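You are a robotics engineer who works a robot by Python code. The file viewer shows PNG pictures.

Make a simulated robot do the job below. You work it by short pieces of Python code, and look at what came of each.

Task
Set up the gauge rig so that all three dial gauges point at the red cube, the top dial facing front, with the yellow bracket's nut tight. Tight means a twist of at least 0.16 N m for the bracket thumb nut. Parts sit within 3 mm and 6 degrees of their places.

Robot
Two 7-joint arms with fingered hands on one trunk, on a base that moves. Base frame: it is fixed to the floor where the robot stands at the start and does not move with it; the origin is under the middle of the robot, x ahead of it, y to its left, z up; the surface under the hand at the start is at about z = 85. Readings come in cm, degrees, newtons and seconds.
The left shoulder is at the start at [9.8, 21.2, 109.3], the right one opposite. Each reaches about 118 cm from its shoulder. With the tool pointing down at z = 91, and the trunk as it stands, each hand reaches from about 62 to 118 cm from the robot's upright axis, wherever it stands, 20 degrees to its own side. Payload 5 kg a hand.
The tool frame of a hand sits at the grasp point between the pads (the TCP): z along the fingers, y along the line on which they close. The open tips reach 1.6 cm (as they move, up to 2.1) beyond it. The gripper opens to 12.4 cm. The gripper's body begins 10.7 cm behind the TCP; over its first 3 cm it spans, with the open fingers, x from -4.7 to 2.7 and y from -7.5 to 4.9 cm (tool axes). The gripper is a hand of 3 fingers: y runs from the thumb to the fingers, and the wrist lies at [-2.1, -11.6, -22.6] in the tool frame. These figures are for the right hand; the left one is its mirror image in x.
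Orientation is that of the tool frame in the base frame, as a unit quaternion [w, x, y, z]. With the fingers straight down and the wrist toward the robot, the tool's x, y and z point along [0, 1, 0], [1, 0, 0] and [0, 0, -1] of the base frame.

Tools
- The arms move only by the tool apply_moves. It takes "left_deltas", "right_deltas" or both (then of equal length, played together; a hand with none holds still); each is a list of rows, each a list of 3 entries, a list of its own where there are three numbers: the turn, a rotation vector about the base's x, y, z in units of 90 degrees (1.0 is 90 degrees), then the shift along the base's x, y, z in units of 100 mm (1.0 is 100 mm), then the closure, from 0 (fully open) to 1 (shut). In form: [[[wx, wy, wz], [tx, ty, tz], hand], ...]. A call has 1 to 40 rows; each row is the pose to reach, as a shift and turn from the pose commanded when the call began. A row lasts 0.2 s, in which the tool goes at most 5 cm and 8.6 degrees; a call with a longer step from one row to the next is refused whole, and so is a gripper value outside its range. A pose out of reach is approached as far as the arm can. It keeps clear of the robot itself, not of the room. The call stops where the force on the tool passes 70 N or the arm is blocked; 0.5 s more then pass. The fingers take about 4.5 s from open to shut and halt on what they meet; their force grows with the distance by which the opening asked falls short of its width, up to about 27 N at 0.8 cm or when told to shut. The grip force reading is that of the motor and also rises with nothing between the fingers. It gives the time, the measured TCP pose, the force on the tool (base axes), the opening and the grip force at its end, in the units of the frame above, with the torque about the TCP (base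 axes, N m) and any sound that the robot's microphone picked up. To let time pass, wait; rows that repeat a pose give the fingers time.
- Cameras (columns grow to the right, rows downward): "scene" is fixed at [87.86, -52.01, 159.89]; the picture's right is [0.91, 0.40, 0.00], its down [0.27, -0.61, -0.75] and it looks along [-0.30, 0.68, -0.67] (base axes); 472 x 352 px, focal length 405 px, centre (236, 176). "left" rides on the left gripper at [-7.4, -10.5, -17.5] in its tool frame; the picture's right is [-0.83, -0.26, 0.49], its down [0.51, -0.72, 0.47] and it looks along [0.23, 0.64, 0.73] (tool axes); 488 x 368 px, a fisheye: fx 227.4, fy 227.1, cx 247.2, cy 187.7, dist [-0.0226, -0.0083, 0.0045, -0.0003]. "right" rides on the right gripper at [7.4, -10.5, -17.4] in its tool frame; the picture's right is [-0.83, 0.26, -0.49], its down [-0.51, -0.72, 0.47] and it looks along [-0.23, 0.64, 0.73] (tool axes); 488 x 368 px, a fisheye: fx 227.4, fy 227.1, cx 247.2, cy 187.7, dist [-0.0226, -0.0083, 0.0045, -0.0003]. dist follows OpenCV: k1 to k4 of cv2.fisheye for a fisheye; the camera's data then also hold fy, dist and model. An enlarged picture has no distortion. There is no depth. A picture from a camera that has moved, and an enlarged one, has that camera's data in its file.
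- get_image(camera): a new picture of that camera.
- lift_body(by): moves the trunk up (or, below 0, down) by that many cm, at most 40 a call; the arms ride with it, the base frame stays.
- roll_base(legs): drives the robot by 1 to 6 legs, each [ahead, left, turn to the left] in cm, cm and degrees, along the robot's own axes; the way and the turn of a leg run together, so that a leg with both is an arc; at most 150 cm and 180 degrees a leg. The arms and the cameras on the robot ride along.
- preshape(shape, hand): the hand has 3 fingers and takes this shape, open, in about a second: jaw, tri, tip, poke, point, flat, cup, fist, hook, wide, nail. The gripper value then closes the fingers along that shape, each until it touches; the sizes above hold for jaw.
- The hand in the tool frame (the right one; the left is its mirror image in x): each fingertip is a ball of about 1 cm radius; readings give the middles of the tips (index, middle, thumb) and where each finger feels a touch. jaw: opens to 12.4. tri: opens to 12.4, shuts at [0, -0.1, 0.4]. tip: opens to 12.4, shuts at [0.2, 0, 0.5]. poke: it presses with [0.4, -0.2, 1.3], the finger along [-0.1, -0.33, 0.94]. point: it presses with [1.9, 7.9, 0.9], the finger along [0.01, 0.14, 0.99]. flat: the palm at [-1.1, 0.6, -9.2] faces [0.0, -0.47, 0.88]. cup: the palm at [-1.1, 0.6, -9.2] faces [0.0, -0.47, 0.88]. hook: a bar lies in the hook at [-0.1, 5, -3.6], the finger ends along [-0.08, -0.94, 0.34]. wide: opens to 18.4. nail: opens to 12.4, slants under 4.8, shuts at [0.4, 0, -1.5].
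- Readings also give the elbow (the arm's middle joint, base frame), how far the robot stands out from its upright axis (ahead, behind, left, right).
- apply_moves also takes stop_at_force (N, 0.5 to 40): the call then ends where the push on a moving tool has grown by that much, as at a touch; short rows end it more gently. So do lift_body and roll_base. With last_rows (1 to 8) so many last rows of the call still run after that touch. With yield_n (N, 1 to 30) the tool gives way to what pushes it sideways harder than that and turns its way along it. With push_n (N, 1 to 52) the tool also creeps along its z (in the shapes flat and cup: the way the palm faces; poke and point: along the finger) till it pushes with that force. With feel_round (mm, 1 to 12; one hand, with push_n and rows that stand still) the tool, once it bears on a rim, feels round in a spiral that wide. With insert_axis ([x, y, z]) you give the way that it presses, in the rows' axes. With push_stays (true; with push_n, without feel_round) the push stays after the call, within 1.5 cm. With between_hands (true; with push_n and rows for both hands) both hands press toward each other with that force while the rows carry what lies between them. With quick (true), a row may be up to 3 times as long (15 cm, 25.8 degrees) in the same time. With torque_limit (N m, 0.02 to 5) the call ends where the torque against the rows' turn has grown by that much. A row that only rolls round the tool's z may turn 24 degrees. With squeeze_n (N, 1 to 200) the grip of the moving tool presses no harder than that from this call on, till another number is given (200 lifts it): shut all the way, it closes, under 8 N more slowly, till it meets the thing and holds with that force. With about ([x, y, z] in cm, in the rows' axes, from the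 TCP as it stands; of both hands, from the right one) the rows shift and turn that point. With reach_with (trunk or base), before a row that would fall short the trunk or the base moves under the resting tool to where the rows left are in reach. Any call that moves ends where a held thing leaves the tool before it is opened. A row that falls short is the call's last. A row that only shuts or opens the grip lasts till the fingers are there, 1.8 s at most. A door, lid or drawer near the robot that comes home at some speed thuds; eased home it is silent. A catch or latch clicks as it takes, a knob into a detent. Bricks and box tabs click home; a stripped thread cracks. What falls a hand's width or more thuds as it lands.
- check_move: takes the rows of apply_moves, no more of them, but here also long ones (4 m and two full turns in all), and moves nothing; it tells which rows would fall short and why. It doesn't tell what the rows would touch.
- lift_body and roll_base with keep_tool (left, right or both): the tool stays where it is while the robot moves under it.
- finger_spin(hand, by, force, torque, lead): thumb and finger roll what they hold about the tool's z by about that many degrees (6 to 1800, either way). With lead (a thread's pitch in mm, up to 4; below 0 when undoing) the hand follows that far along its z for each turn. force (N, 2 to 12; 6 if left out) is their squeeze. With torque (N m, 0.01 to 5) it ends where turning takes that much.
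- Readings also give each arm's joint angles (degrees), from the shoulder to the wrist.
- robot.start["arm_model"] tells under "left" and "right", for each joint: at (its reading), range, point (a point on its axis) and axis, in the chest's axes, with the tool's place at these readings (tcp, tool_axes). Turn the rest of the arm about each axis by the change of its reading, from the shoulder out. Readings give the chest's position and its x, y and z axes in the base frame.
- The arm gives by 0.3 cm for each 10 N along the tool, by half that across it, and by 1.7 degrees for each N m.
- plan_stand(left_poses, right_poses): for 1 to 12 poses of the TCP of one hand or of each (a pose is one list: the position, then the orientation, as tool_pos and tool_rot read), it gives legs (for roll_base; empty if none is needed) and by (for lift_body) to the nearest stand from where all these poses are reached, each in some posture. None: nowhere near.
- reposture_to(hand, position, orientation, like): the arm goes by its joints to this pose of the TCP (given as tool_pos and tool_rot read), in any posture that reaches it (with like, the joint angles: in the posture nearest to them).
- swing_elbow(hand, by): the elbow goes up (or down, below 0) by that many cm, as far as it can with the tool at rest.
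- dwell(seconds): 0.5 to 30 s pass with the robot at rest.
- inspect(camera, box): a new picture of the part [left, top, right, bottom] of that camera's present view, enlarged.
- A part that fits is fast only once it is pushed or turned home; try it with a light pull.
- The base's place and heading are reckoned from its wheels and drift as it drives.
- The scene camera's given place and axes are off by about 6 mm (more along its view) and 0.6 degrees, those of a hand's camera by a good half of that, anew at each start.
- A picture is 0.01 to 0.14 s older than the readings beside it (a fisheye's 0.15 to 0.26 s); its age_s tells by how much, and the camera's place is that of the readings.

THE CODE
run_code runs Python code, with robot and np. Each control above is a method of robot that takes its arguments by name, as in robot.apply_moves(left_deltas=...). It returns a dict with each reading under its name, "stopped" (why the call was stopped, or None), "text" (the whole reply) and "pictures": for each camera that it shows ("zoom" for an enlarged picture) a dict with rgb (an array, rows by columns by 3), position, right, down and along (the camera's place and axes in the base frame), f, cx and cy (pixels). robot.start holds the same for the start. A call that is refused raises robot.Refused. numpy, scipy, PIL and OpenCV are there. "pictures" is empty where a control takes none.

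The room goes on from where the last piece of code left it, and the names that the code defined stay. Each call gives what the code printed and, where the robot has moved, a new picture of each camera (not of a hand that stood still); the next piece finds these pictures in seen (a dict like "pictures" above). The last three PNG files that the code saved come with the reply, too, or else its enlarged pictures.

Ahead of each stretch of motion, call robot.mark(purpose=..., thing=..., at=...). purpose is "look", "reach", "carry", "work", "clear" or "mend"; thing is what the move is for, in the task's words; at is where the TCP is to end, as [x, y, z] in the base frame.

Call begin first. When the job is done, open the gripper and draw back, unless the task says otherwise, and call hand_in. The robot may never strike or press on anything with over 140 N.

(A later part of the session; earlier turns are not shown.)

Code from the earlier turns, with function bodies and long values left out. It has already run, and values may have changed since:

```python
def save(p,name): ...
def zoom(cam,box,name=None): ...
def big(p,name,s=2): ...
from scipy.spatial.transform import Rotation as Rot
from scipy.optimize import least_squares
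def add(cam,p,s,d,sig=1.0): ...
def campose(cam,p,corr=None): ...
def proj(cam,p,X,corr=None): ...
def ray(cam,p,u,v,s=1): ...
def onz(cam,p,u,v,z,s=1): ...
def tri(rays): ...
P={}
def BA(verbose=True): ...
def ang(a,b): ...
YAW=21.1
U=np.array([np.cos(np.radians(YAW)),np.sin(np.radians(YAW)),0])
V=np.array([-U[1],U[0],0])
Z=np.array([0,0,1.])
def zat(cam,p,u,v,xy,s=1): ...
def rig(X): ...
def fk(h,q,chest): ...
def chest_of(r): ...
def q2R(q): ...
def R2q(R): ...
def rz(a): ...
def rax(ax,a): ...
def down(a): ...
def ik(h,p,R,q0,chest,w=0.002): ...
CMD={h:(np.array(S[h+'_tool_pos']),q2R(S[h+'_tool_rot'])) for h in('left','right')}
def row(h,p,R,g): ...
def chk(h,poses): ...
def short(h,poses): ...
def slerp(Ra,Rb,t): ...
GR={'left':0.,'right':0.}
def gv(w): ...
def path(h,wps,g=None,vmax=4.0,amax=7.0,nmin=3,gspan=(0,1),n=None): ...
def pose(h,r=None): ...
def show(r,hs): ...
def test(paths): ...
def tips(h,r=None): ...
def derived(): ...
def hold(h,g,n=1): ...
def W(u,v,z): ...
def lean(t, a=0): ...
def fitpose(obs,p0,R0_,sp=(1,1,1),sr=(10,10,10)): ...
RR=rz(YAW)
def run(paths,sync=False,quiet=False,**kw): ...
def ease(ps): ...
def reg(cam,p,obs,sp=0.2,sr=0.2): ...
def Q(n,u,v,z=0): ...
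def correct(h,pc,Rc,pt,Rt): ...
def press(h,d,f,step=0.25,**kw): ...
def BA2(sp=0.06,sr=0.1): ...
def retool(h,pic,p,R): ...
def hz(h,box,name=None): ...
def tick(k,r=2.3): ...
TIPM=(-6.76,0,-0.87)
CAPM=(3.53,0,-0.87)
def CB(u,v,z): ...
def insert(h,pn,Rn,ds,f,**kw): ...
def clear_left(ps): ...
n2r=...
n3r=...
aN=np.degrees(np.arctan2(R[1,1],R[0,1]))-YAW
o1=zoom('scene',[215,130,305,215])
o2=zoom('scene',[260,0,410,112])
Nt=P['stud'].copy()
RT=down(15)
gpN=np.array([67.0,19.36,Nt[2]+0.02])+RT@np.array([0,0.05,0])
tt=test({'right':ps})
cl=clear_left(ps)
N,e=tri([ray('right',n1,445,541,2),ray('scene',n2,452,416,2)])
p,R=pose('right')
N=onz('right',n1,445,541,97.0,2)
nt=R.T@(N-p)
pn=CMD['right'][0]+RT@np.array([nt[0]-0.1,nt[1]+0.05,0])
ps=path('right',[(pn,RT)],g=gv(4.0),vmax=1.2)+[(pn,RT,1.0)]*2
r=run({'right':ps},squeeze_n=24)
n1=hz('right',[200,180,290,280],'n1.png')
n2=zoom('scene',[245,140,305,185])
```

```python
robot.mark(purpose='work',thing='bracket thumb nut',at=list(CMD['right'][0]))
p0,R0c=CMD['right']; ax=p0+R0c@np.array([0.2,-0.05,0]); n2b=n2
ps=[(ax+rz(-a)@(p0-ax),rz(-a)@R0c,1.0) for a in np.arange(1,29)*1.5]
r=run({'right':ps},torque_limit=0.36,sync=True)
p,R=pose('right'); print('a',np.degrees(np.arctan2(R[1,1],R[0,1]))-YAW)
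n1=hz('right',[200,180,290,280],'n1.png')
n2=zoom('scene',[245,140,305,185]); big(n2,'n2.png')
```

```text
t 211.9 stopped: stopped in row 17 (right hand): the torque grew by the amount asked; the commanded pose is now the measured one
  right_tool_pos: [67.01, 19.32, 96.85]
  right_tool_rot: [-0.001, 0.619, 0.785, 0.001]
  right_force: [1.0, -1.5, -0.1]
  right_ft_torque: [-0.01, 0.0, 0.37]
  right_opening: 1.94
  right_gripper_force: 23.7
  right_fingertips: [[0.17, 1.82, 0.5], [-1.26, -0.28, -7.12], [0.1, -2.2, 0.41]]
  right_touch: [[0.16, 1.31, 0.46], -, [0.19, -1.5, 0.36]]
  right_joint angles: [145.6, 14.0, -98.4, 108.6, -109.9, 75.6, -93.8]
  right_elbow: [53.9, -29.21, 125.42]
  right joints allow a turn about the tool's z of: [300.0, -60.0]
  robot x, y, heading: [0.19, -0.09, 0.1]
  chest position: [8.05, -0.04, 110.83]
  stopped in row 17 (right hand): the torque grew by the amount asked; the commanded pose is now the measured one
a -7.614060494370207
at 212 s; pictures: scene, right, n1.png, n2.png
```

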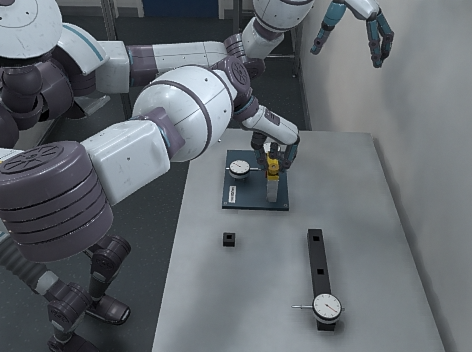

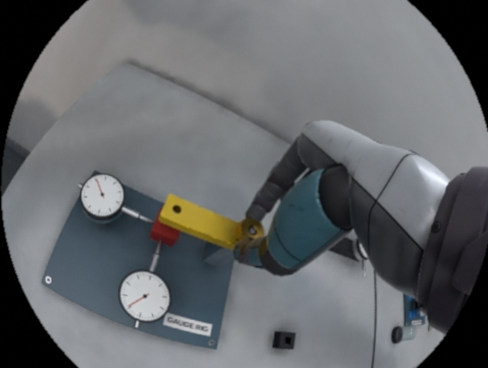

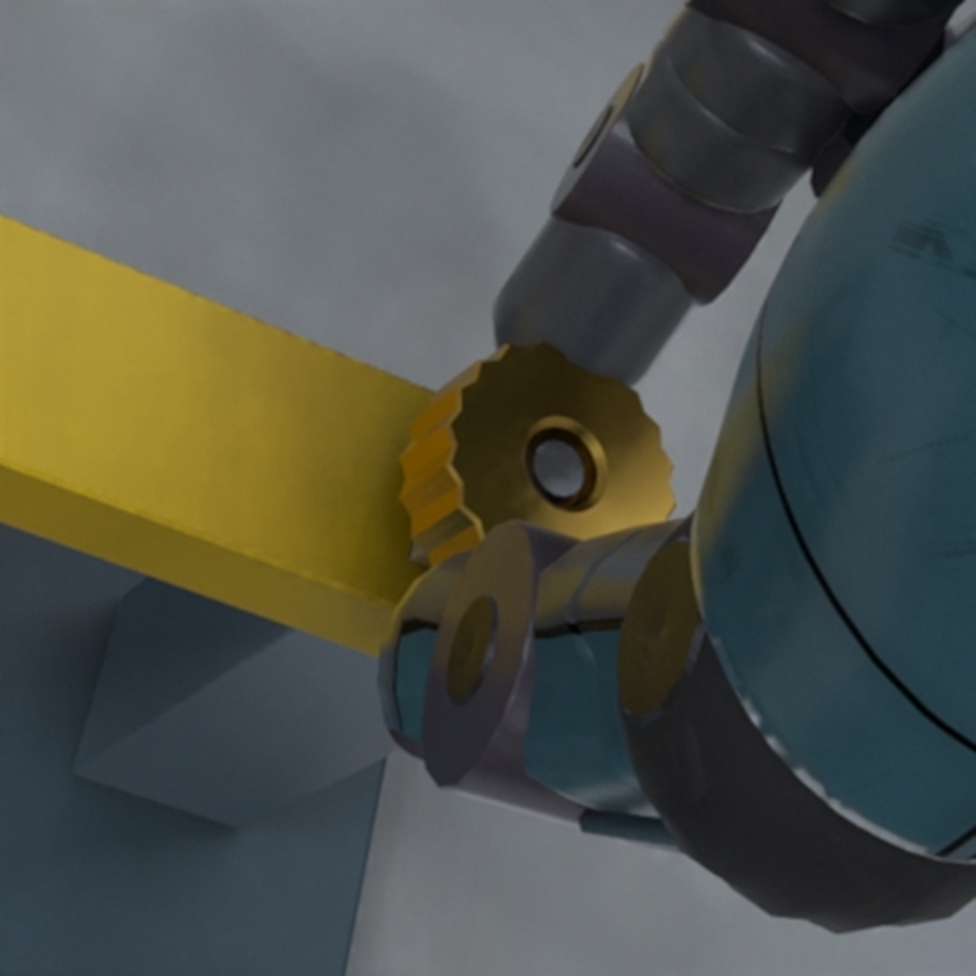

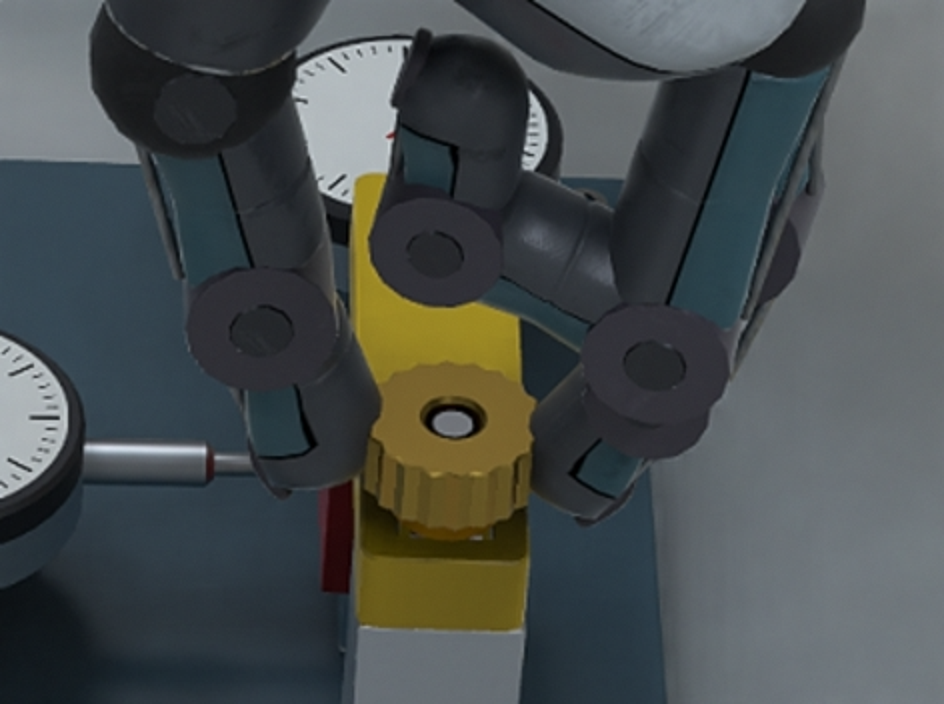

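```python
G3=np.array([87.66,-6.72,89.3])
TOP=P['sockC'].copy();TOP[2]=97.95
p0,R0c=CMD['right']
for tilt in (20,25,30,35):
    Rp=rax(V,tilt)@down(-90); Rf=rax(V,-90)@Rp; G=G3-Z*0.3
    poses=[(p0+Z*4,R0c),((p0+G)/2+Z*7,slerp(R0c,Rp,.5)),(G+Z*4,Rp),(G,Rp),(G+Z*6,Rp)]
    for t in (.25,.5,.75,1): poses.append(((G+Z*11)*(1-t)+t*(TOP+Z*7),slerp(Rp,Rf,t)))
    poses+=[(TOP,Rf),(TOP-8*Rf[:,2],Rf)]
    print(tilt,short('right',poses),clear_left([(a,b,0) for a,b in poses]))
```

```text
20 OK [np.float64(16.8), np.float64(23.2), np.float64(20.5)]
25 OK [np.float64(15.5), np.float64(22.1), np.float64(20.5)]
30 OK [np.float64(14.2), np.float64(21.0), np.float64(20.5)]
35 OK [np.float64(13.0), np.float64(20.0), np.float64(20.5)]
at 212 s; pictures: scene
```

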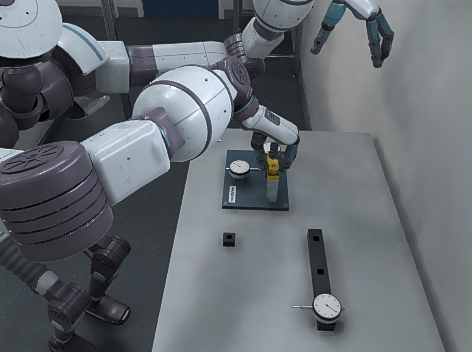

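```python
TILT=25
Rp=rax(V,TILT)@down(-90)
gp3=G3.copy(); gp3[2]=88.72; gp3=gp3-Rp@np.array([0.08,-0.1,0.42])
robot.mark(purpose='clear',thing='bracket thumb nut',at=list(p0+Z*4))
r=run({'right':hold('right',gv(4.8))},quiet=True); print(r['right_opening'],r['right_ft_torque'])
n4=zoom('scene',[245,140,305,185]); big(n4,'n4.png')
ps=ease(path('right',[(p0+Z*5,R0c),((p0+gp3)/2+Z*8,slerp(R0c,Rp,.5)),(gp3+Z*8,Rp),(gp3+Z*3.5,Rp)],g=gv(7.6),amax=7.5,vmax=3.5))
print([rig(x[0]).round(1).tolist() for x in ps]); tt=test({'right':ps}); cl=clear_left(ps); print(len(ps),tt,cl)
if 'every' in tt and min(cl)>7.5 and r['right_opening']>4:
    robot.mark(purpose='reach',thing='dial gauge',at=list(gp3))
    r=run({'right':ps})
    h4=hz('right',[185,160,305,290],'h4.png')
    h5=zoom('scene',[280,265,380,340]); big(h5,'h5.png')
    print(proj('right',h4,G3)*2, CMD['right'][0]-pose('right')[0])
```

```text
4.74 [0.01, -0.02, 0.03]
[[0.1, -0.1, 98.0], [0.5, -1.2, 99.9], [1.1, -3.3, 101.0], [1.6, -4.7, 101.3], [2.2, -6.7, 101.5], [3.0, -9.3, 101.3], [3.8, -12.0, 101.1], [4.7, -14.7, 100.8], [5.5, -17.4, 100.4], [6.4, -20.1, 99.9], [7.2, -22.8, 99.3], [8.0, -25.3, 98.7], [8.6, -27.2, 98.0], [9.1, -28.7, 97.3], [9.7, -30.7, 95.7], [10.0, -31.7, 93.7], [10.1, -31.8, 93.0], [10.1, -31.8, 92.7], [10.1, -31.8, 92.6]]
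19 every row is in reach [np.float64(15.9), np.float64(24.5), np.float64(21.4)]
t 217.4 stopped: None
  right_tool_pos: [87.74, -6.86, 92.72]
  right_tool_rot: [0.04, 0.96, 0.173, -0.215]
  right_force: [0.8, -0.1, -0.1]
  right_ft_torque: [-0.02, -0.01, -0.01]
  right_opening: 7.74
  right_gripper_force: 0.0
  right_fingertips: [[-0.03, 4.74, 0.51], [-1.34, -0.36, -5.64], [-0.02, -4.89, 0.41]]
  right_joint angles: [140.6, 2.6, -117.9, 51.3, -89.3, 113.5, -80.2]
  right_elbow: [56.61, -20.23, 120.36]
  right joints allow a turn about the tool's z of: [20.0, -100.0]
  robot x, y, heading: [0.19, -0.09, 0.1]
  chest position: [8.05, -0.03, 110.82]
[361.8  529.65] [ 0.05  0.08 -0.09]
at 217 s; pictures: scene, right, n4.png, h4.png, h5.png
```

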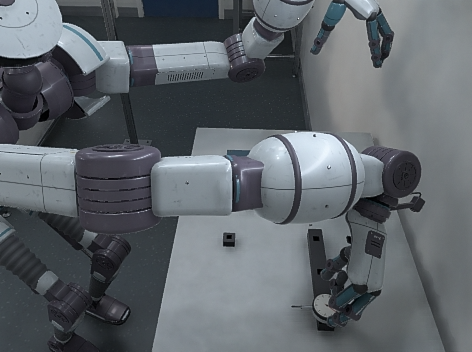

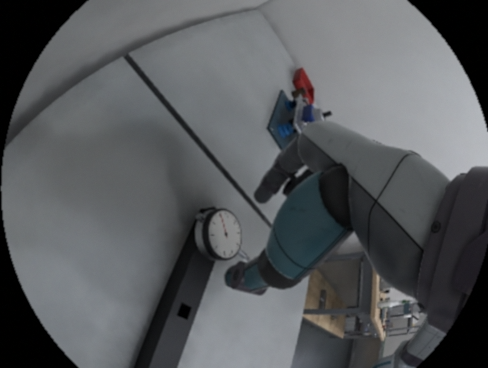

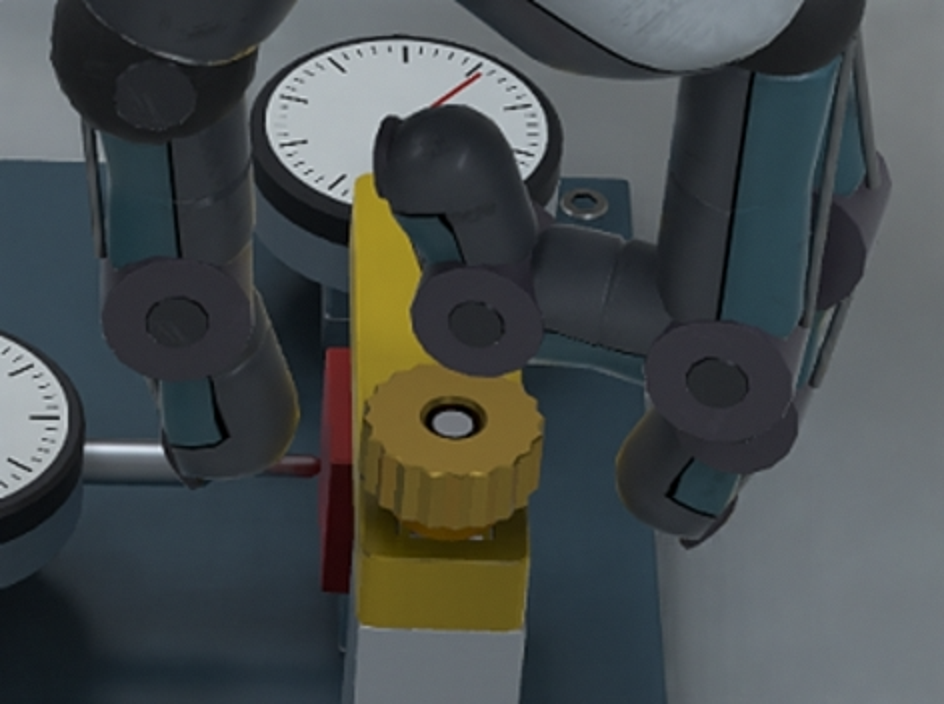

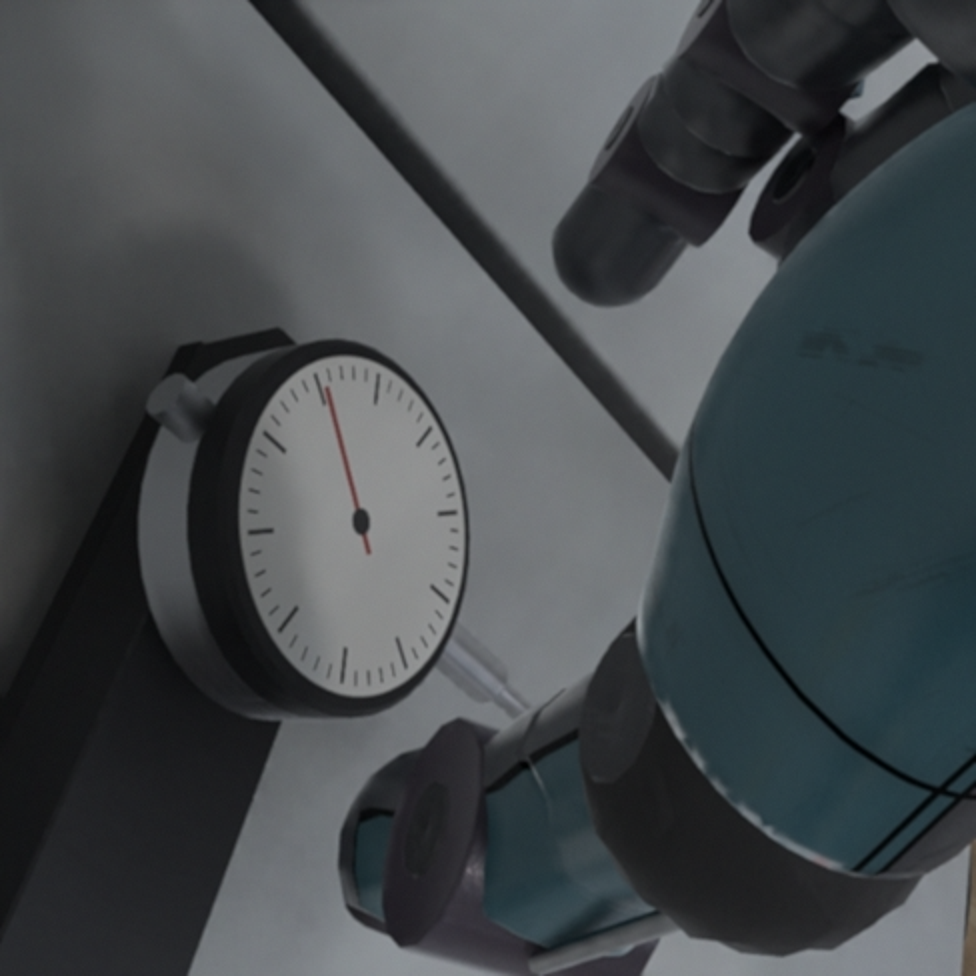

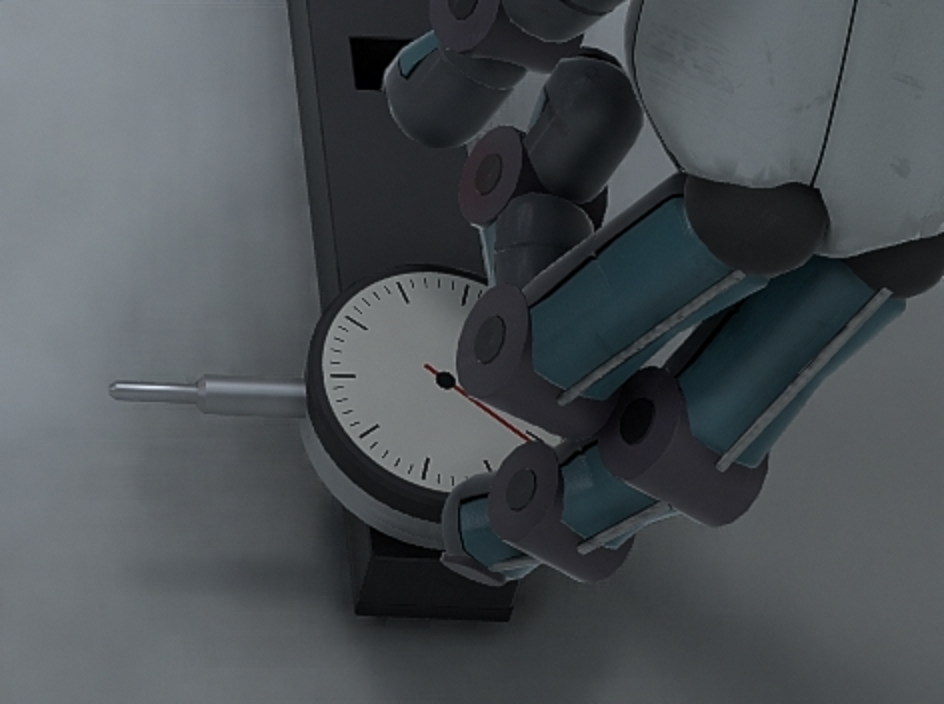

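```python
Gm,e=tri([ray('right',h4,361,521,2),ray('scene',h5,445,380,2)]); print(Gm,e)
Gm=onz('right',h4,361,521,89.3,2); print(Gm)
pn=CMD['right'][0]+0.8*(Gm-G3)+np.array([0.03,0.05,0])
r=run({'right':[(pn-Z*d,Rp,gv(7.0)) for d in (0.5,1.2,1.9,2.5,3.0,3.3,3.5,3.62)]},stop_at_force=2.5)
h4=hz('right',[185,160,305,290],'h4.png')
h5=zoom('scene',[280,265,380,340]); big(h5,'h5.png')
print([rig(t)-rig(Gm) for t in tips('right')])
```

```text
[87.64 -6.7  89.37] [0.16, 0.16]
[87.77 -6.79 89.3 ]
t 219.7 stopped: None
  right_tool_pos: [87.93, -6.65, 89.08]
  right_tool_rot: [0.04, 0.96, 0.173, -0.215]
  right_force: [-0.2, -0.1, 0.4]
  right_ft_torque: [0.04, 0.05, 0.04]
  right_opening: 6.97
  right_gripper_force: 0.0
  right_fingertips: [[-0.01, 4.44, 0.45], [-1.34, -0.36, -5.64], [-0.03, -4.53, 0.43]]
  right_joint angles: [138.2, 2.5, -118.3, 51.4, -90.1, 111.7, -78.9]
  right_elbow: [56.92, -20.43, 118.47]
  right joints allow a turn about the tool's z of: [20.0, -100.0]
  robot x, y, heading: [0.19, -0.09, 0.1]
  chest position: [8.03, -0.01, 110.82]
[array([-0.05, -4.37, -0.61]), array([1.4 , 0.43, 5.45]), array([ 0.04,  4.6 , -0.61])]
at 220 s; pictures: scene, right, h4.png, h5.png
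```

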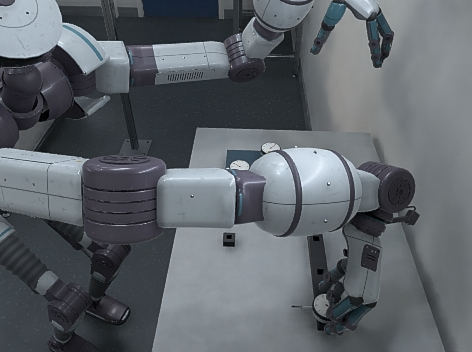

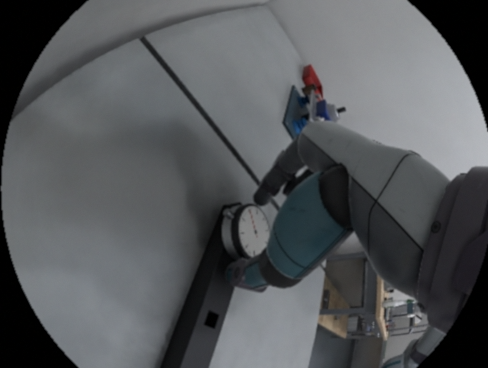

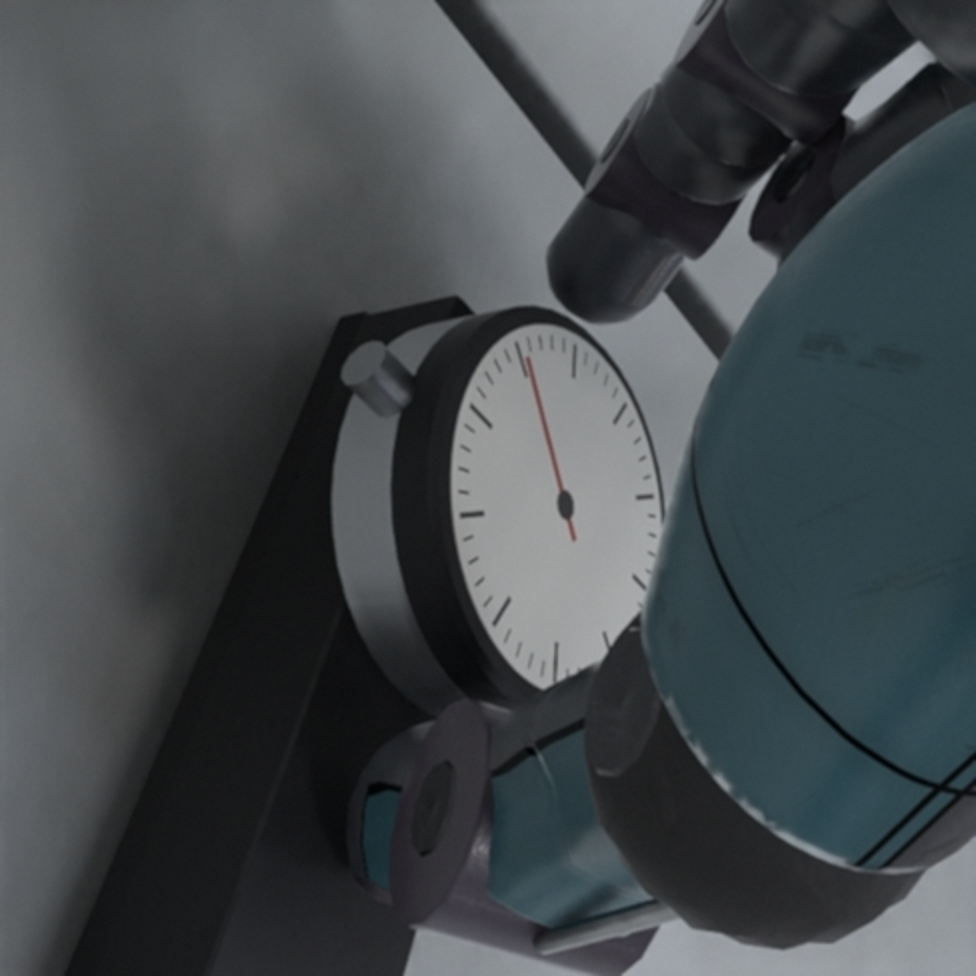

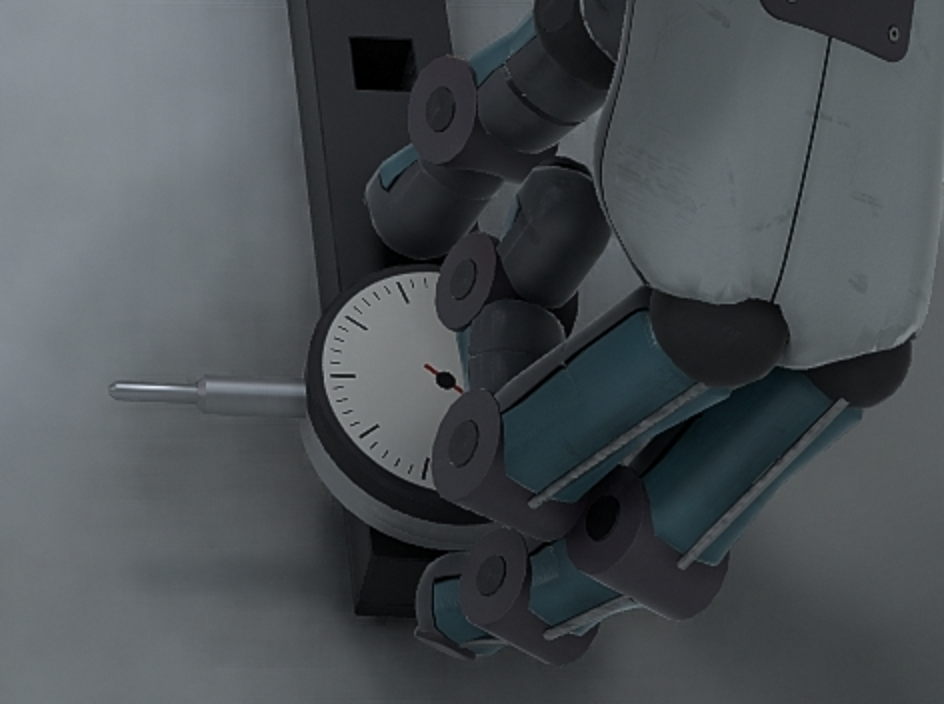

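```python
p0=CMD['right'][0]-Z*0.1-0.05*U
r=run({'right':[(p0,Rp,gv(6.6)),(p0,Rp,1.0),(p0,Rp,1.0)]},squeeze_n=16)
h4=hz('right',[185,160,305,290],'h4.png')
h5=zoom('scene',[280,265,380,340]); big(h5,'h5.png')
p,R=pose('right'); print([rig(t)-rig(Gm) for t in tips('right')]); print(r['right_touch'])
```

```text
t 221.1 stopped: None
  right_tool_pos: [87.94, -6.65, 89.03]
  right_tool_rot: [0.039, 0.96, 0.173, -0.215]
  right_force: [0.3, 1.2, 1.6]
  right_mean force: [0.65, 0.76, 1.49]
  right_ft_torque: [0.12, 0.06, -0.03]
  right_opening: 5.07
  right_gripper_force: 16.2
  right_fingertips: [[-0.06, 3.42, 0.57], [-1.19, -0.39, -7.0], [0.08, -3.55, 0.33]]
  right_touch: [[-0.04, 2.74, 0.48], -, [-0.01, -2.88, 0.48]]
  right_joint angles: [138.1, 2.5, -118.3, 51.3, -90.1, 111.7, -78.9]
  right_elbow: [56.61, -20.18, 118.5]
  right joints allow a turn about the tool's z of: [20.0, -100.0]
  robot x, y, heading: [0.19, -0.09, 0.1]
  chest position: [8.03, -0.01, 110.82]
[array([-0.13, -3.35, -0.76]), array([2.13, 0.44, 6.57]), array([ 0.18,  3.62, -0.6 ])]
[[-0.04, 2.74, 0.48], None, [-0.01, -2.88, 0.48]]
at 221 s; pictures: scene, right, h4.png, h5.png
```

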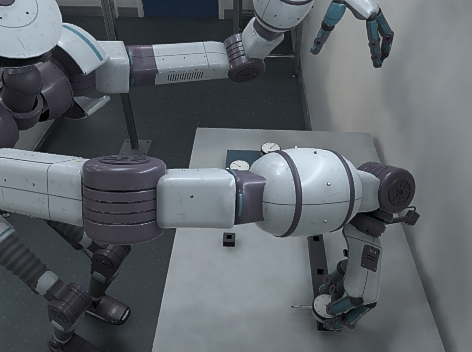

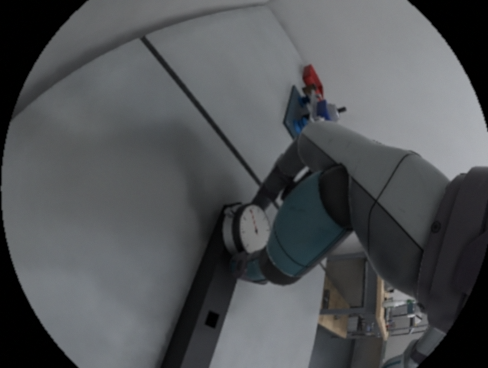

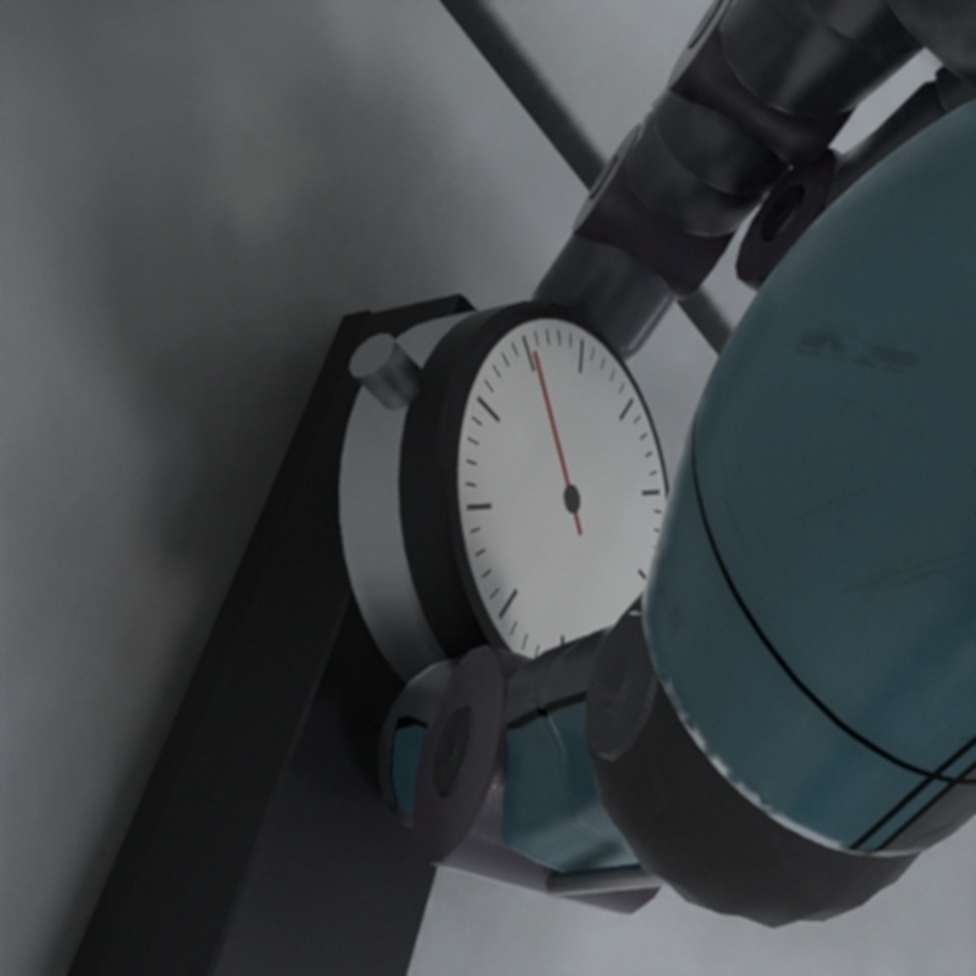

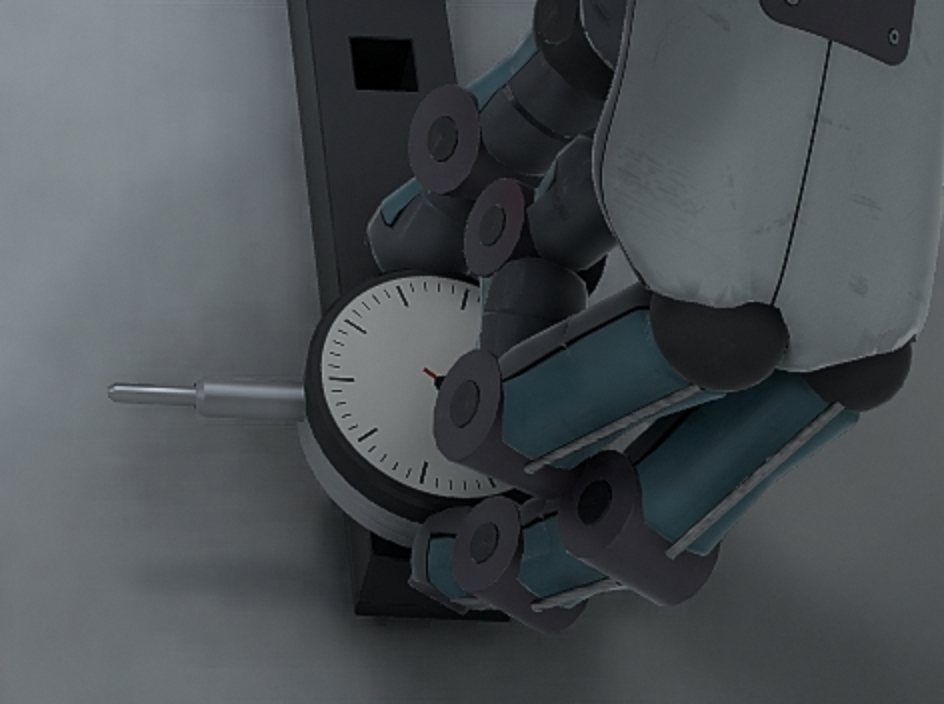

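```python
ob=[('right',h4,m,uv) for m,uv in [((0,0,0),(572,499)),(tick(0),(478,398)),(tick(-1),(524,336)),(tick(-2),(581,340)),(tick(-3),(633,398)),(tick(-4),(659,492)),(tick(1),(467,507)),(tick(2),(501,617)),(CAPM,(371,356))]]
pg,Rg=fitpose(ob,Gm,RR,sp=(.2,.2,.1),sr=(1,1,1))
p,R=pose('right'); gt=R.T@(pg-p); gRt=R.T@Rg; print(gt)
hole,e=tri([ray('scene',n2r,434,223,2),ray('left',n3r,229,642,2)]); print(rig(hole),e)
HOLE=P['post']+7.14*V+Z*1.38; print(rig(HOLE),rig(P['sockC']),proj('scene',n2r,HOLE)*2)
RgT=rax(V,-90)@RR
tgt=HOLE+Z*1.0-RgT@TIPM
pn,Rn=correct('right',pg,Rg,tgt,RgT)
robot.mark(purpose='carry',thing='top dial gauge',at=list(pn-Z*4.9))
p0=CMD['right'][0]
up=[(p0+Z*d,Rp,1.0) for d in (0.3,0.8,1.5,2.4)]
save_=CMD['right']; CMD['right']=(up[-1][0],Rp)
ps=up+ease(path('right',[(p0+Z*10,slerp(Rp,Rn,.12)),(W(6,5,105),slerp(Rp,Rn,.93)),(pn,Rn)],vmax=2.4,amax=5.5))[1:]
CMD['right']=save_
tipt=gt+gRt@TIPM
print([rig(x[0]+x[1]@tipt).round(1).tolist() for x in ps]); tt=test({'right':ps}); cl=clear_left(ps); print(len(ps),tt,cl)
if 'every' in tt and min(cl)>8:
    r=run({'right':ps})
    q1=hz('right',[170,160,330,320],'q1.png')
    q2=zoom('scene',[235,110,315,170]); big(q2,'q2.png')
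    q3=zoom('left',[365,262,435,332]); big(q3,'q3.png')
```

```text
fit d [ 0.11  0.12  0.15 -0.21  0.69 -0.29] rms px 2.48
[-0.24 -0.01 -0.35]
[ 0.02  7.18 95.03] [0.01, 0.01]
[-0.    7.15 95.12] [-0.01  7.16 88.17] [432.81 219.86]
[[3.3, -31.9, 88.8], [3.3, -31.9, 89.3], [3.3, -31.9, 90.0], [3.3, -31.9, 90.9], [3.3, -31.5, 92.8], [3.2, -30.2, 94.4], [3.0, -28.5, 95.6], [2.9, -26.5, 96.6], [2.8, -25.0, 96.9], [2.9, -23.7, 96.8], [3.0, -22.3, 96.7], [3.1, -20.7, 96.7], [3.3, -18.9, 96.6], [3.5, -16.8, 96.6], [3.7, -14.6, 96.6], [3.8, -12.3, 96.7], [4.0, -10.0, 96.7], [4.3, -8.0, 96.7], [4.5, -6.1, 96.7], [4.7, -4.5, 96.7], [5.0, -3.0, 96.7], [5.2, -1.7, 96.7], [5.0, 0.1, 96.8], [4.2, 2.2, 96.9], [3.2, 4.2, 96.8], [1.9, 5.9, 96.6], [0.7, 6.7, 96.2], [0.3, 6.9, 96.1], [0.2, 6.9, 96.0], [0.1, 7.0, 96.0]]
30 every row is in reach [np.float64(14.4), np.float64(20.9), np.float64(21.9)]
t 227.2 stopped: None
  right_tool_pos: [64.13, 25.72, 102.97]
  right_tool_rot: [-0.101, 0.827, 0.151, 0.531]
  right_force: [-0.1, 1.6, -1.4]
  right_ft_torque: [0.0, -0.01, 0.01]
  right_opening: 5.04
  right_gripper_force: 15.5
  right_fingertips: [[-0.06, 3.42, 0.57], [-1.16, -0.37, -7.12], [-0.09, -3.57, 0.31]]
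  right_touch: [[0.02, 2.83, 0.5], -, [-0.16, -2.8, 0.4]]
  right_joint angles: [149.8, -9.6, -104.8, 110.4, -123.7, 115.1, 26.3]
  right_elbow: [52.57, -9.54, 127.91]
  right joints allow a turn about the tool's z of: [210.0, -80.0]
  robot x, y, heading: [0.19, -0.09, 0.1]
  chest position: [8.06, -0.01, 110.82]
at 227 s; pictures: scene, right, q1.png, q2.png, q3.png
```

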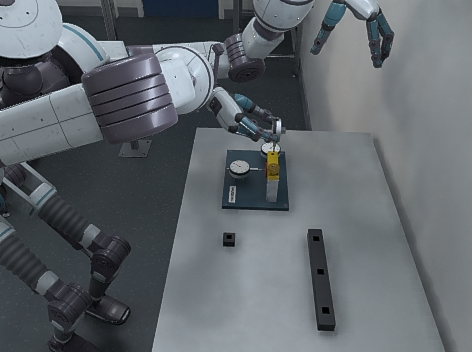

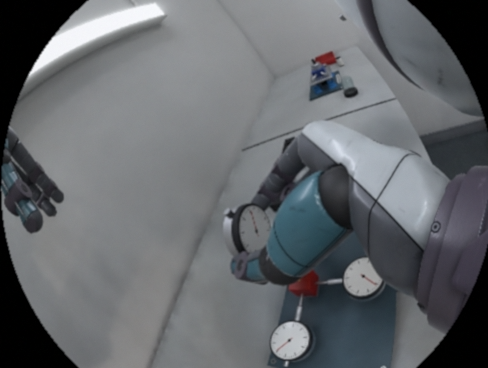

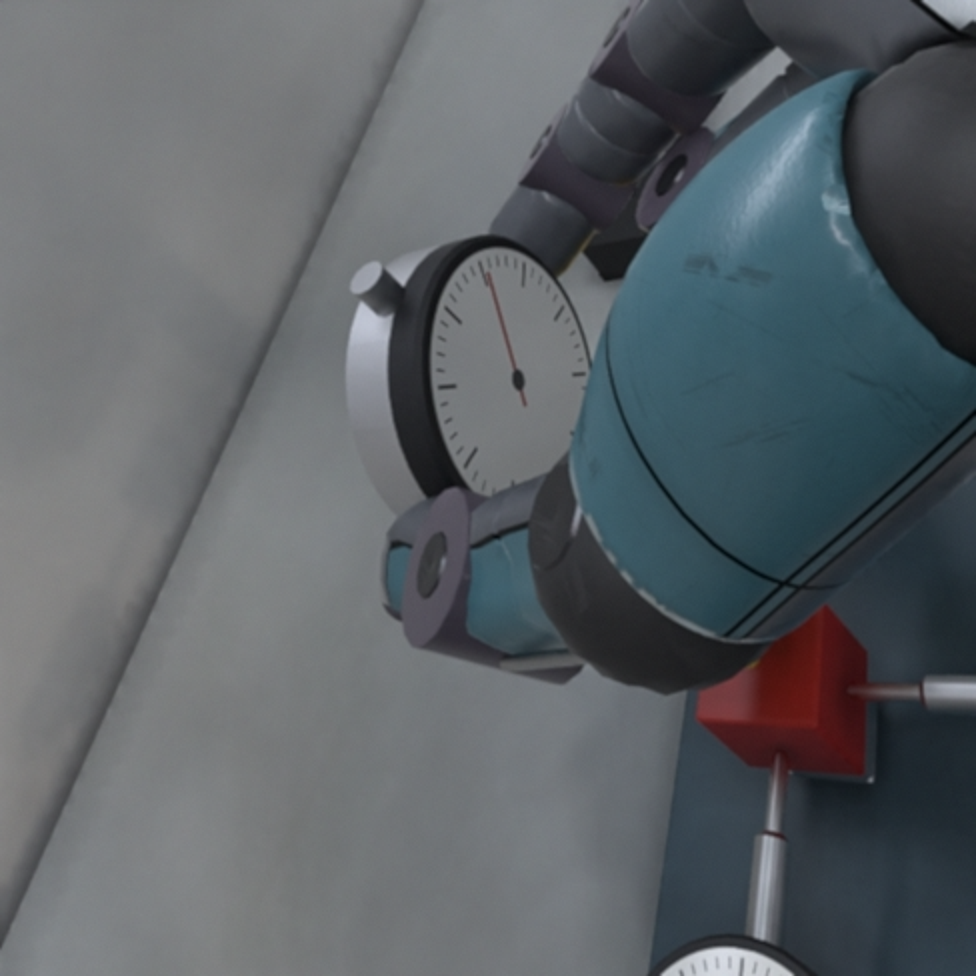

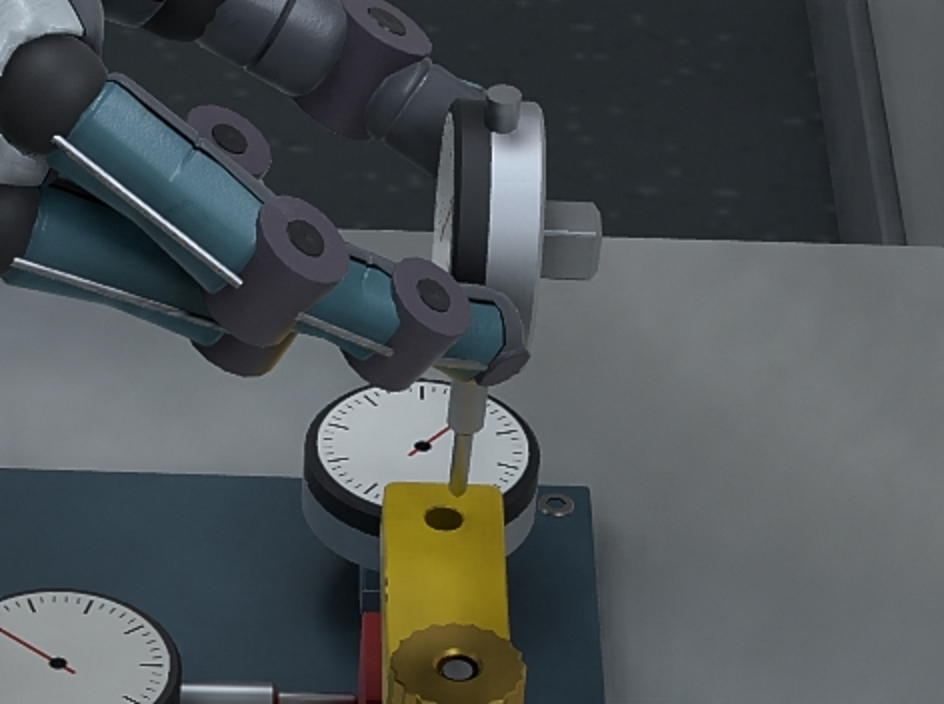

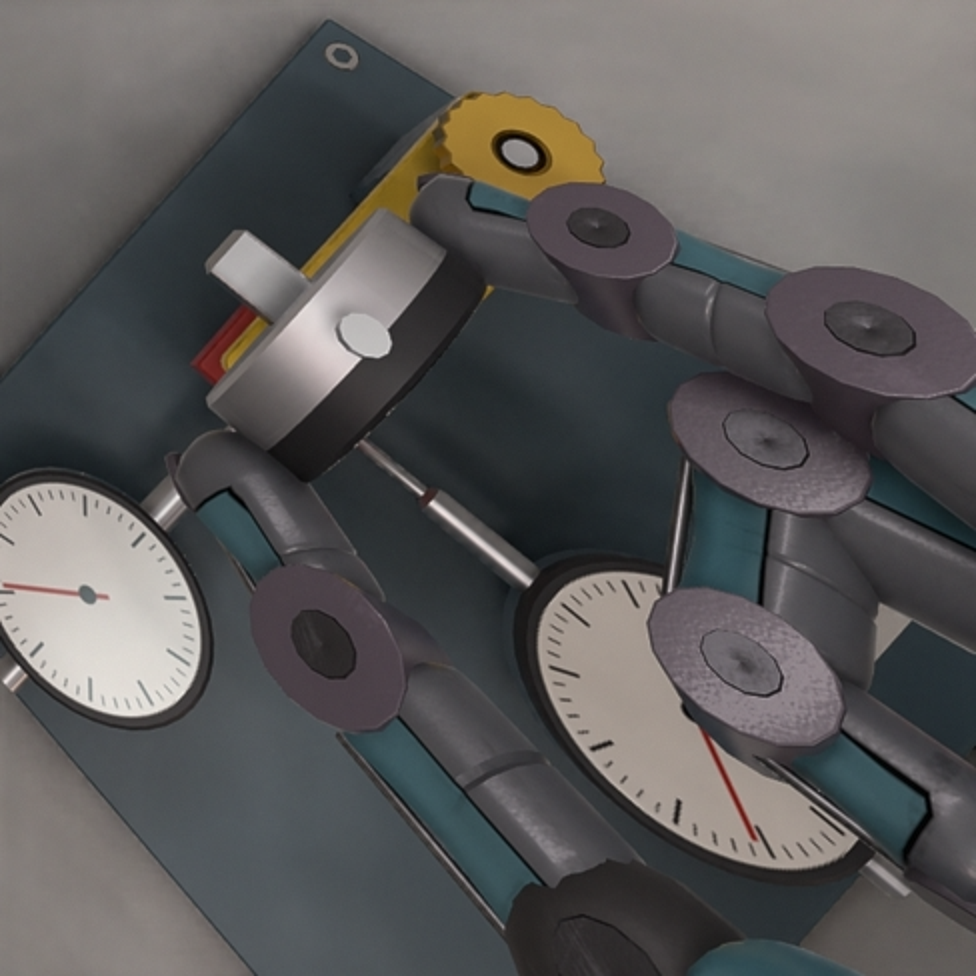

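```python
HOLE=np.array(hole)
q2r=reg('scene',q2,[(HOLE,(444,518)),(P['stud'],(458,667)),(P['sFB'],(556,505)),(P['sockL']+Z*1.8,(423,446)),(P['sockF']+Z*1.8,(58,663))],sp=0.1,sr=0.05)
q3r=reg('left',q3,[(P['stud'],(519,152)),(P['sNB'],(342,56)),(P['sockL']+Z*1.8,(88,595)),(CB(1,1,1),(192,363))],sp=0.12,sr=0.15)
q1r=reg('right',q1,[(CB(-1,-1,1),(827,603)),(CB(-1,1,1),(817,727)),(CB(1,1,1),(695,718)),(CB(-1,1,-1),(864,777)),(CB(-1,-1,-1),(868,655)),(CB(1,1,-1),(748,767))],sp=0.12,sr=0.15)
ob=[('right',q1r,m,uv) for m,uv in [((0,0,0),(518,380)),(tick(0),(446,306)),(tick(-1),(480,261)),(tick(-2),(524,263)),(tick(-3),(564,306)),(tick(-4),(585,374)),(tick(1),(439,387)),(tick(2),(466,467)),(CAPM,(366,278))]]
ob+=[('scene',q2r,m,uv) for m,uv in [(CAPM,(504,94)),(TIPM,(457,497)),(CAPM,(504,94)),(TIPM,(457,497))]]
ob+=[('left',q3r,m,uv) for m,uv in [(CAPM,(364,336)),((0.6,-0.6,-2.95),(243,229)),((0.6,0.6,-2.95),(208,269))]]
pg,Rg=fitpose(ob,tgt,RgT,sp=(.3,.3,.3),sr=(2,2,2))
print('tip',rig(pg+Rg@TIPM)-rig(HOLE),'cap',rig(pg+Rg@CAPM)-rig(HOLE),'rot uvz',RR.T@np.degrees(Rot.from_matrix(Rg@RgT.T).as_rotvec()))
print([(c,(proj(c,p_,pg+Rg@np.array(m))*2-uv).round(0).tolist()) for c,p_,m,uv in ob])
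p,R=pose('right'); print('fk tip',rig(p+R@tipt)-rig(HOLE),CMD['right'][0]-p,np.degrees(Rot.from_matrix(CMD['right'][1]@R.T).as_rotvec()))
```

```text
reg [ 0.01 -0.07 -0.03  0.02  0.   -0.  ] rms px 1.19
reg [ 0.05 -0.02 -0.11 -0.01 -0.08 -0.07] rms px 1.44
reg [ 0.05  0.03  0.15 -0.11 -0.03  0.07] rms px 1.78
fit d [ 0.6  -0.16 -0.14 -1.14  1.83  1.31] rms px 4.12
tip [ 0.23 -0.43  0.93] cap [ 0.61 -0.35 11.21] rot uvz [-0.41  2.12  1.31]
[('right', [3.0, -0.0]), ('right', [-2.0, 5.0]), ('right', [-4.0, 5.0]), ('right', [-4.0, 4.0]), ('right', [-5.0, 2.0]), ('right', [-4.0, -1.0]), ('right', [-0.0, 2.0]), ('right', [0.0, -1.0]), ('right', [4.0, 1.0]), ('scene', [6.0, -1.0]), ('scene', [1.0, 0.0]), ('scene', [6.0, -1.0]), ('scene', [1.0, 0.0]), ('left', [6.0, -5.0]), ('left', [10.0, 1.0]), ('left', [9.0, 4.0])]
fk tip [ 0.14 -0.19  1.11] [-0.05  0.02 -0.14] [-0.55 -0.47  0.1 ]
at 227 s; pictures: none, as the robot has not moved
```

```python
cap,e=tri([ray('scene',q2r,504,94,2),ray('left',q3r,364,336,2)]); print(rig(cap)-rig(HOLE),e)
cap2,e=tri([ray('scene',q2r,504,94,2),ray('right',q1r,366,278,2)]); print(rig(cap2)-rig(HOLE),e)
print('tip',rig(onz('scene',q2r,457,495,cap[2]-10.29,2))-rig(HOLE))
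def joint(pics,land,ob,p0,R0_):
    cs_=list(pics)
    def mk(c,x):
        p=pics[c]; q=dict(p); Rm=Rot.from_rotvec(np.radians(x[3:])).as_matrix(); q['position']=np.array(p['position'])+x[:3]
        for k in('right','down','along'): q[k]=Rm@np.array(p[k])
        return q
    def res(x):
        qs={c:mk(c,x[6+6*i:12+6*i]) for i,c in enumerate(cs_)}
        R=Rot.from_rotvec(np.radians(x[3:6])).as_matrix()@R0_
        return np.concatenate([(proj(c,qs[c],p0+x[:3]+R@np.array(m,float))*2-uv)/1.5 for c,m,uv in ob]+[(proj(c,qs[c],X)*2-uv)/1.5 for c,X,uv in land]+[x[:3]/.5,x[3:6]/3,x[6:]/.3])
    x=least_squares(res,np.zeros(6+6*len(cs_))).x
    print('rms',np.sqrt((res(x)[:2*len(ob)+2*len(land)]**2).mean())*1.5,x[6:].reshape(-1,6))
    return p0+x[:3],Rot.from_rotvec(np.radians(x[3:6])).as_matrix()@R0_
land=[('scene',X,uv) for X,uv in [(HOLE,(444,518)),(P['stud'],(458,667)),(P['sFB'],(556,505)),(P['sockL']+Z*1.8,(423,446)),(P['sockF']+Z*1.8,(58,663))]]
land+=[('left',X,uv) for X,uv in [(P['stud'],(519,152)),(P['sNB'],(342,56)),(P['sockL']+Z*1.8,(88,595)),(CB(1,1,1),(192,363))]]
land+=[('right',X,uv) for X,uv in [(CB(-1,-1,1),(827,603)),(CB(-1,1,1),(817,727)),(CB(1,1,1),(695,718)),(CB(-1,1,-1),(864,777)),(CB(-1,-1,-1),(868,655)),(CB(1,1,-1),(748,767))]]
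pg,Rg=joint({'scene':q2,'left':q3,'right':q1},land,[(c,m,uv if m!=TIPM else (457,495)) for c,_,m,uv in ob],tgt,RgT)
print('tip',rig(pg+Rg@TIPM)-rig(HOLE),'cap',rig(pg+Rg@CAPM)-rig(HOLE),'rot uvz',RR.T@np.degrees(Rot.from_matrix(Rg@RgT.T).as_rotvec()))
```

```text
[ 0.56 -0.22 11.08] [0.05, 0.05]
[ 0.56 -0.35 11.25] [0.09, 0.09]
tip [ 0.22 -0.19  0.79]
rms 1.8363106006619607 [[ 0.22 -0.43  0.09  0.06  0.18 -0.07]
 [-0.17 -0.3  -0.38  0.29 -0.33 -0.05]
 [ 0.31  0.07 -0.08 -0.37  0.23  0.21]]
tip [ 0.26 -0.33  0.89] cap [ 0.57 -0.28 11.18] rot uvz [-0.29  1.76  0.23]
at 227 s; pictures: none, as the robot has not moved
```

```python
pg=pg+0.04*V
tg=HOLE-RgT@TIPM; tg[2]=pg[2]
pn,Rn=correct('right',pg,Rg,tg,RgT)
ps=[(pn-Z*d,Rn,1.0) for d in (0.2,0.5,0.85,1.1,1.2)]
print(test({'right':ps+[(pn-Z*d,Rn,1.0) for d in (2,3,4,5)]}))
r=run({'right':ps},stop_at_force=2.5)
q2=zoom('scene',[240,113,306,163]); big(q2,'q2.png')
q3=zoom('left',[365,262,435,332]); big(q3,'q3.png')
p,R=pose('right'); print(CMD['right'][0]-p,np.degrees(Rot.from_matrix(CMD['right'][1]@R.T).as_rotvec()))
```

```text
every row is in reach
t 228.6 stopped: None
  right_tool_pos: [63.66, 25.79, 101.59]
  right_tool_rot: [-0.101, 0.819, 0.146, 0.545]
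  right_force: [0.1, -0.7, -1.7]
  right_ft_torque: [0.0, 0.02, -0.01]
  right_opening: 5.04
  right_gripper_force: 15.9
  right_fingertips: [[-0.06, 3.42, 0.57], [-1.16, -0.37, -7.12], [-0.09, -3.57, 0.31]]
  right_touch: [[0.02, 2.8, 0.51], -, [-0.12, -2.78, 0.42]]
  right_joint angles: [150.0, -11.1, -106.8, 110.6, -123.6, 115.3, 29.9]
  right_elbow: [52.13, -8.74, 127.95]
  right joints allow a turn about the tool's z of: [200.0, -90.0]
  robot x, y, heading: [0.19, -0.09, 0.1]
  chest position: [8.04, -0.02, 110.85]
[-0.11  0.03  0.04] [-0.3  -0.24  0.35]
at 229 s; pictures: scene, right, q2.png, q3.png
```

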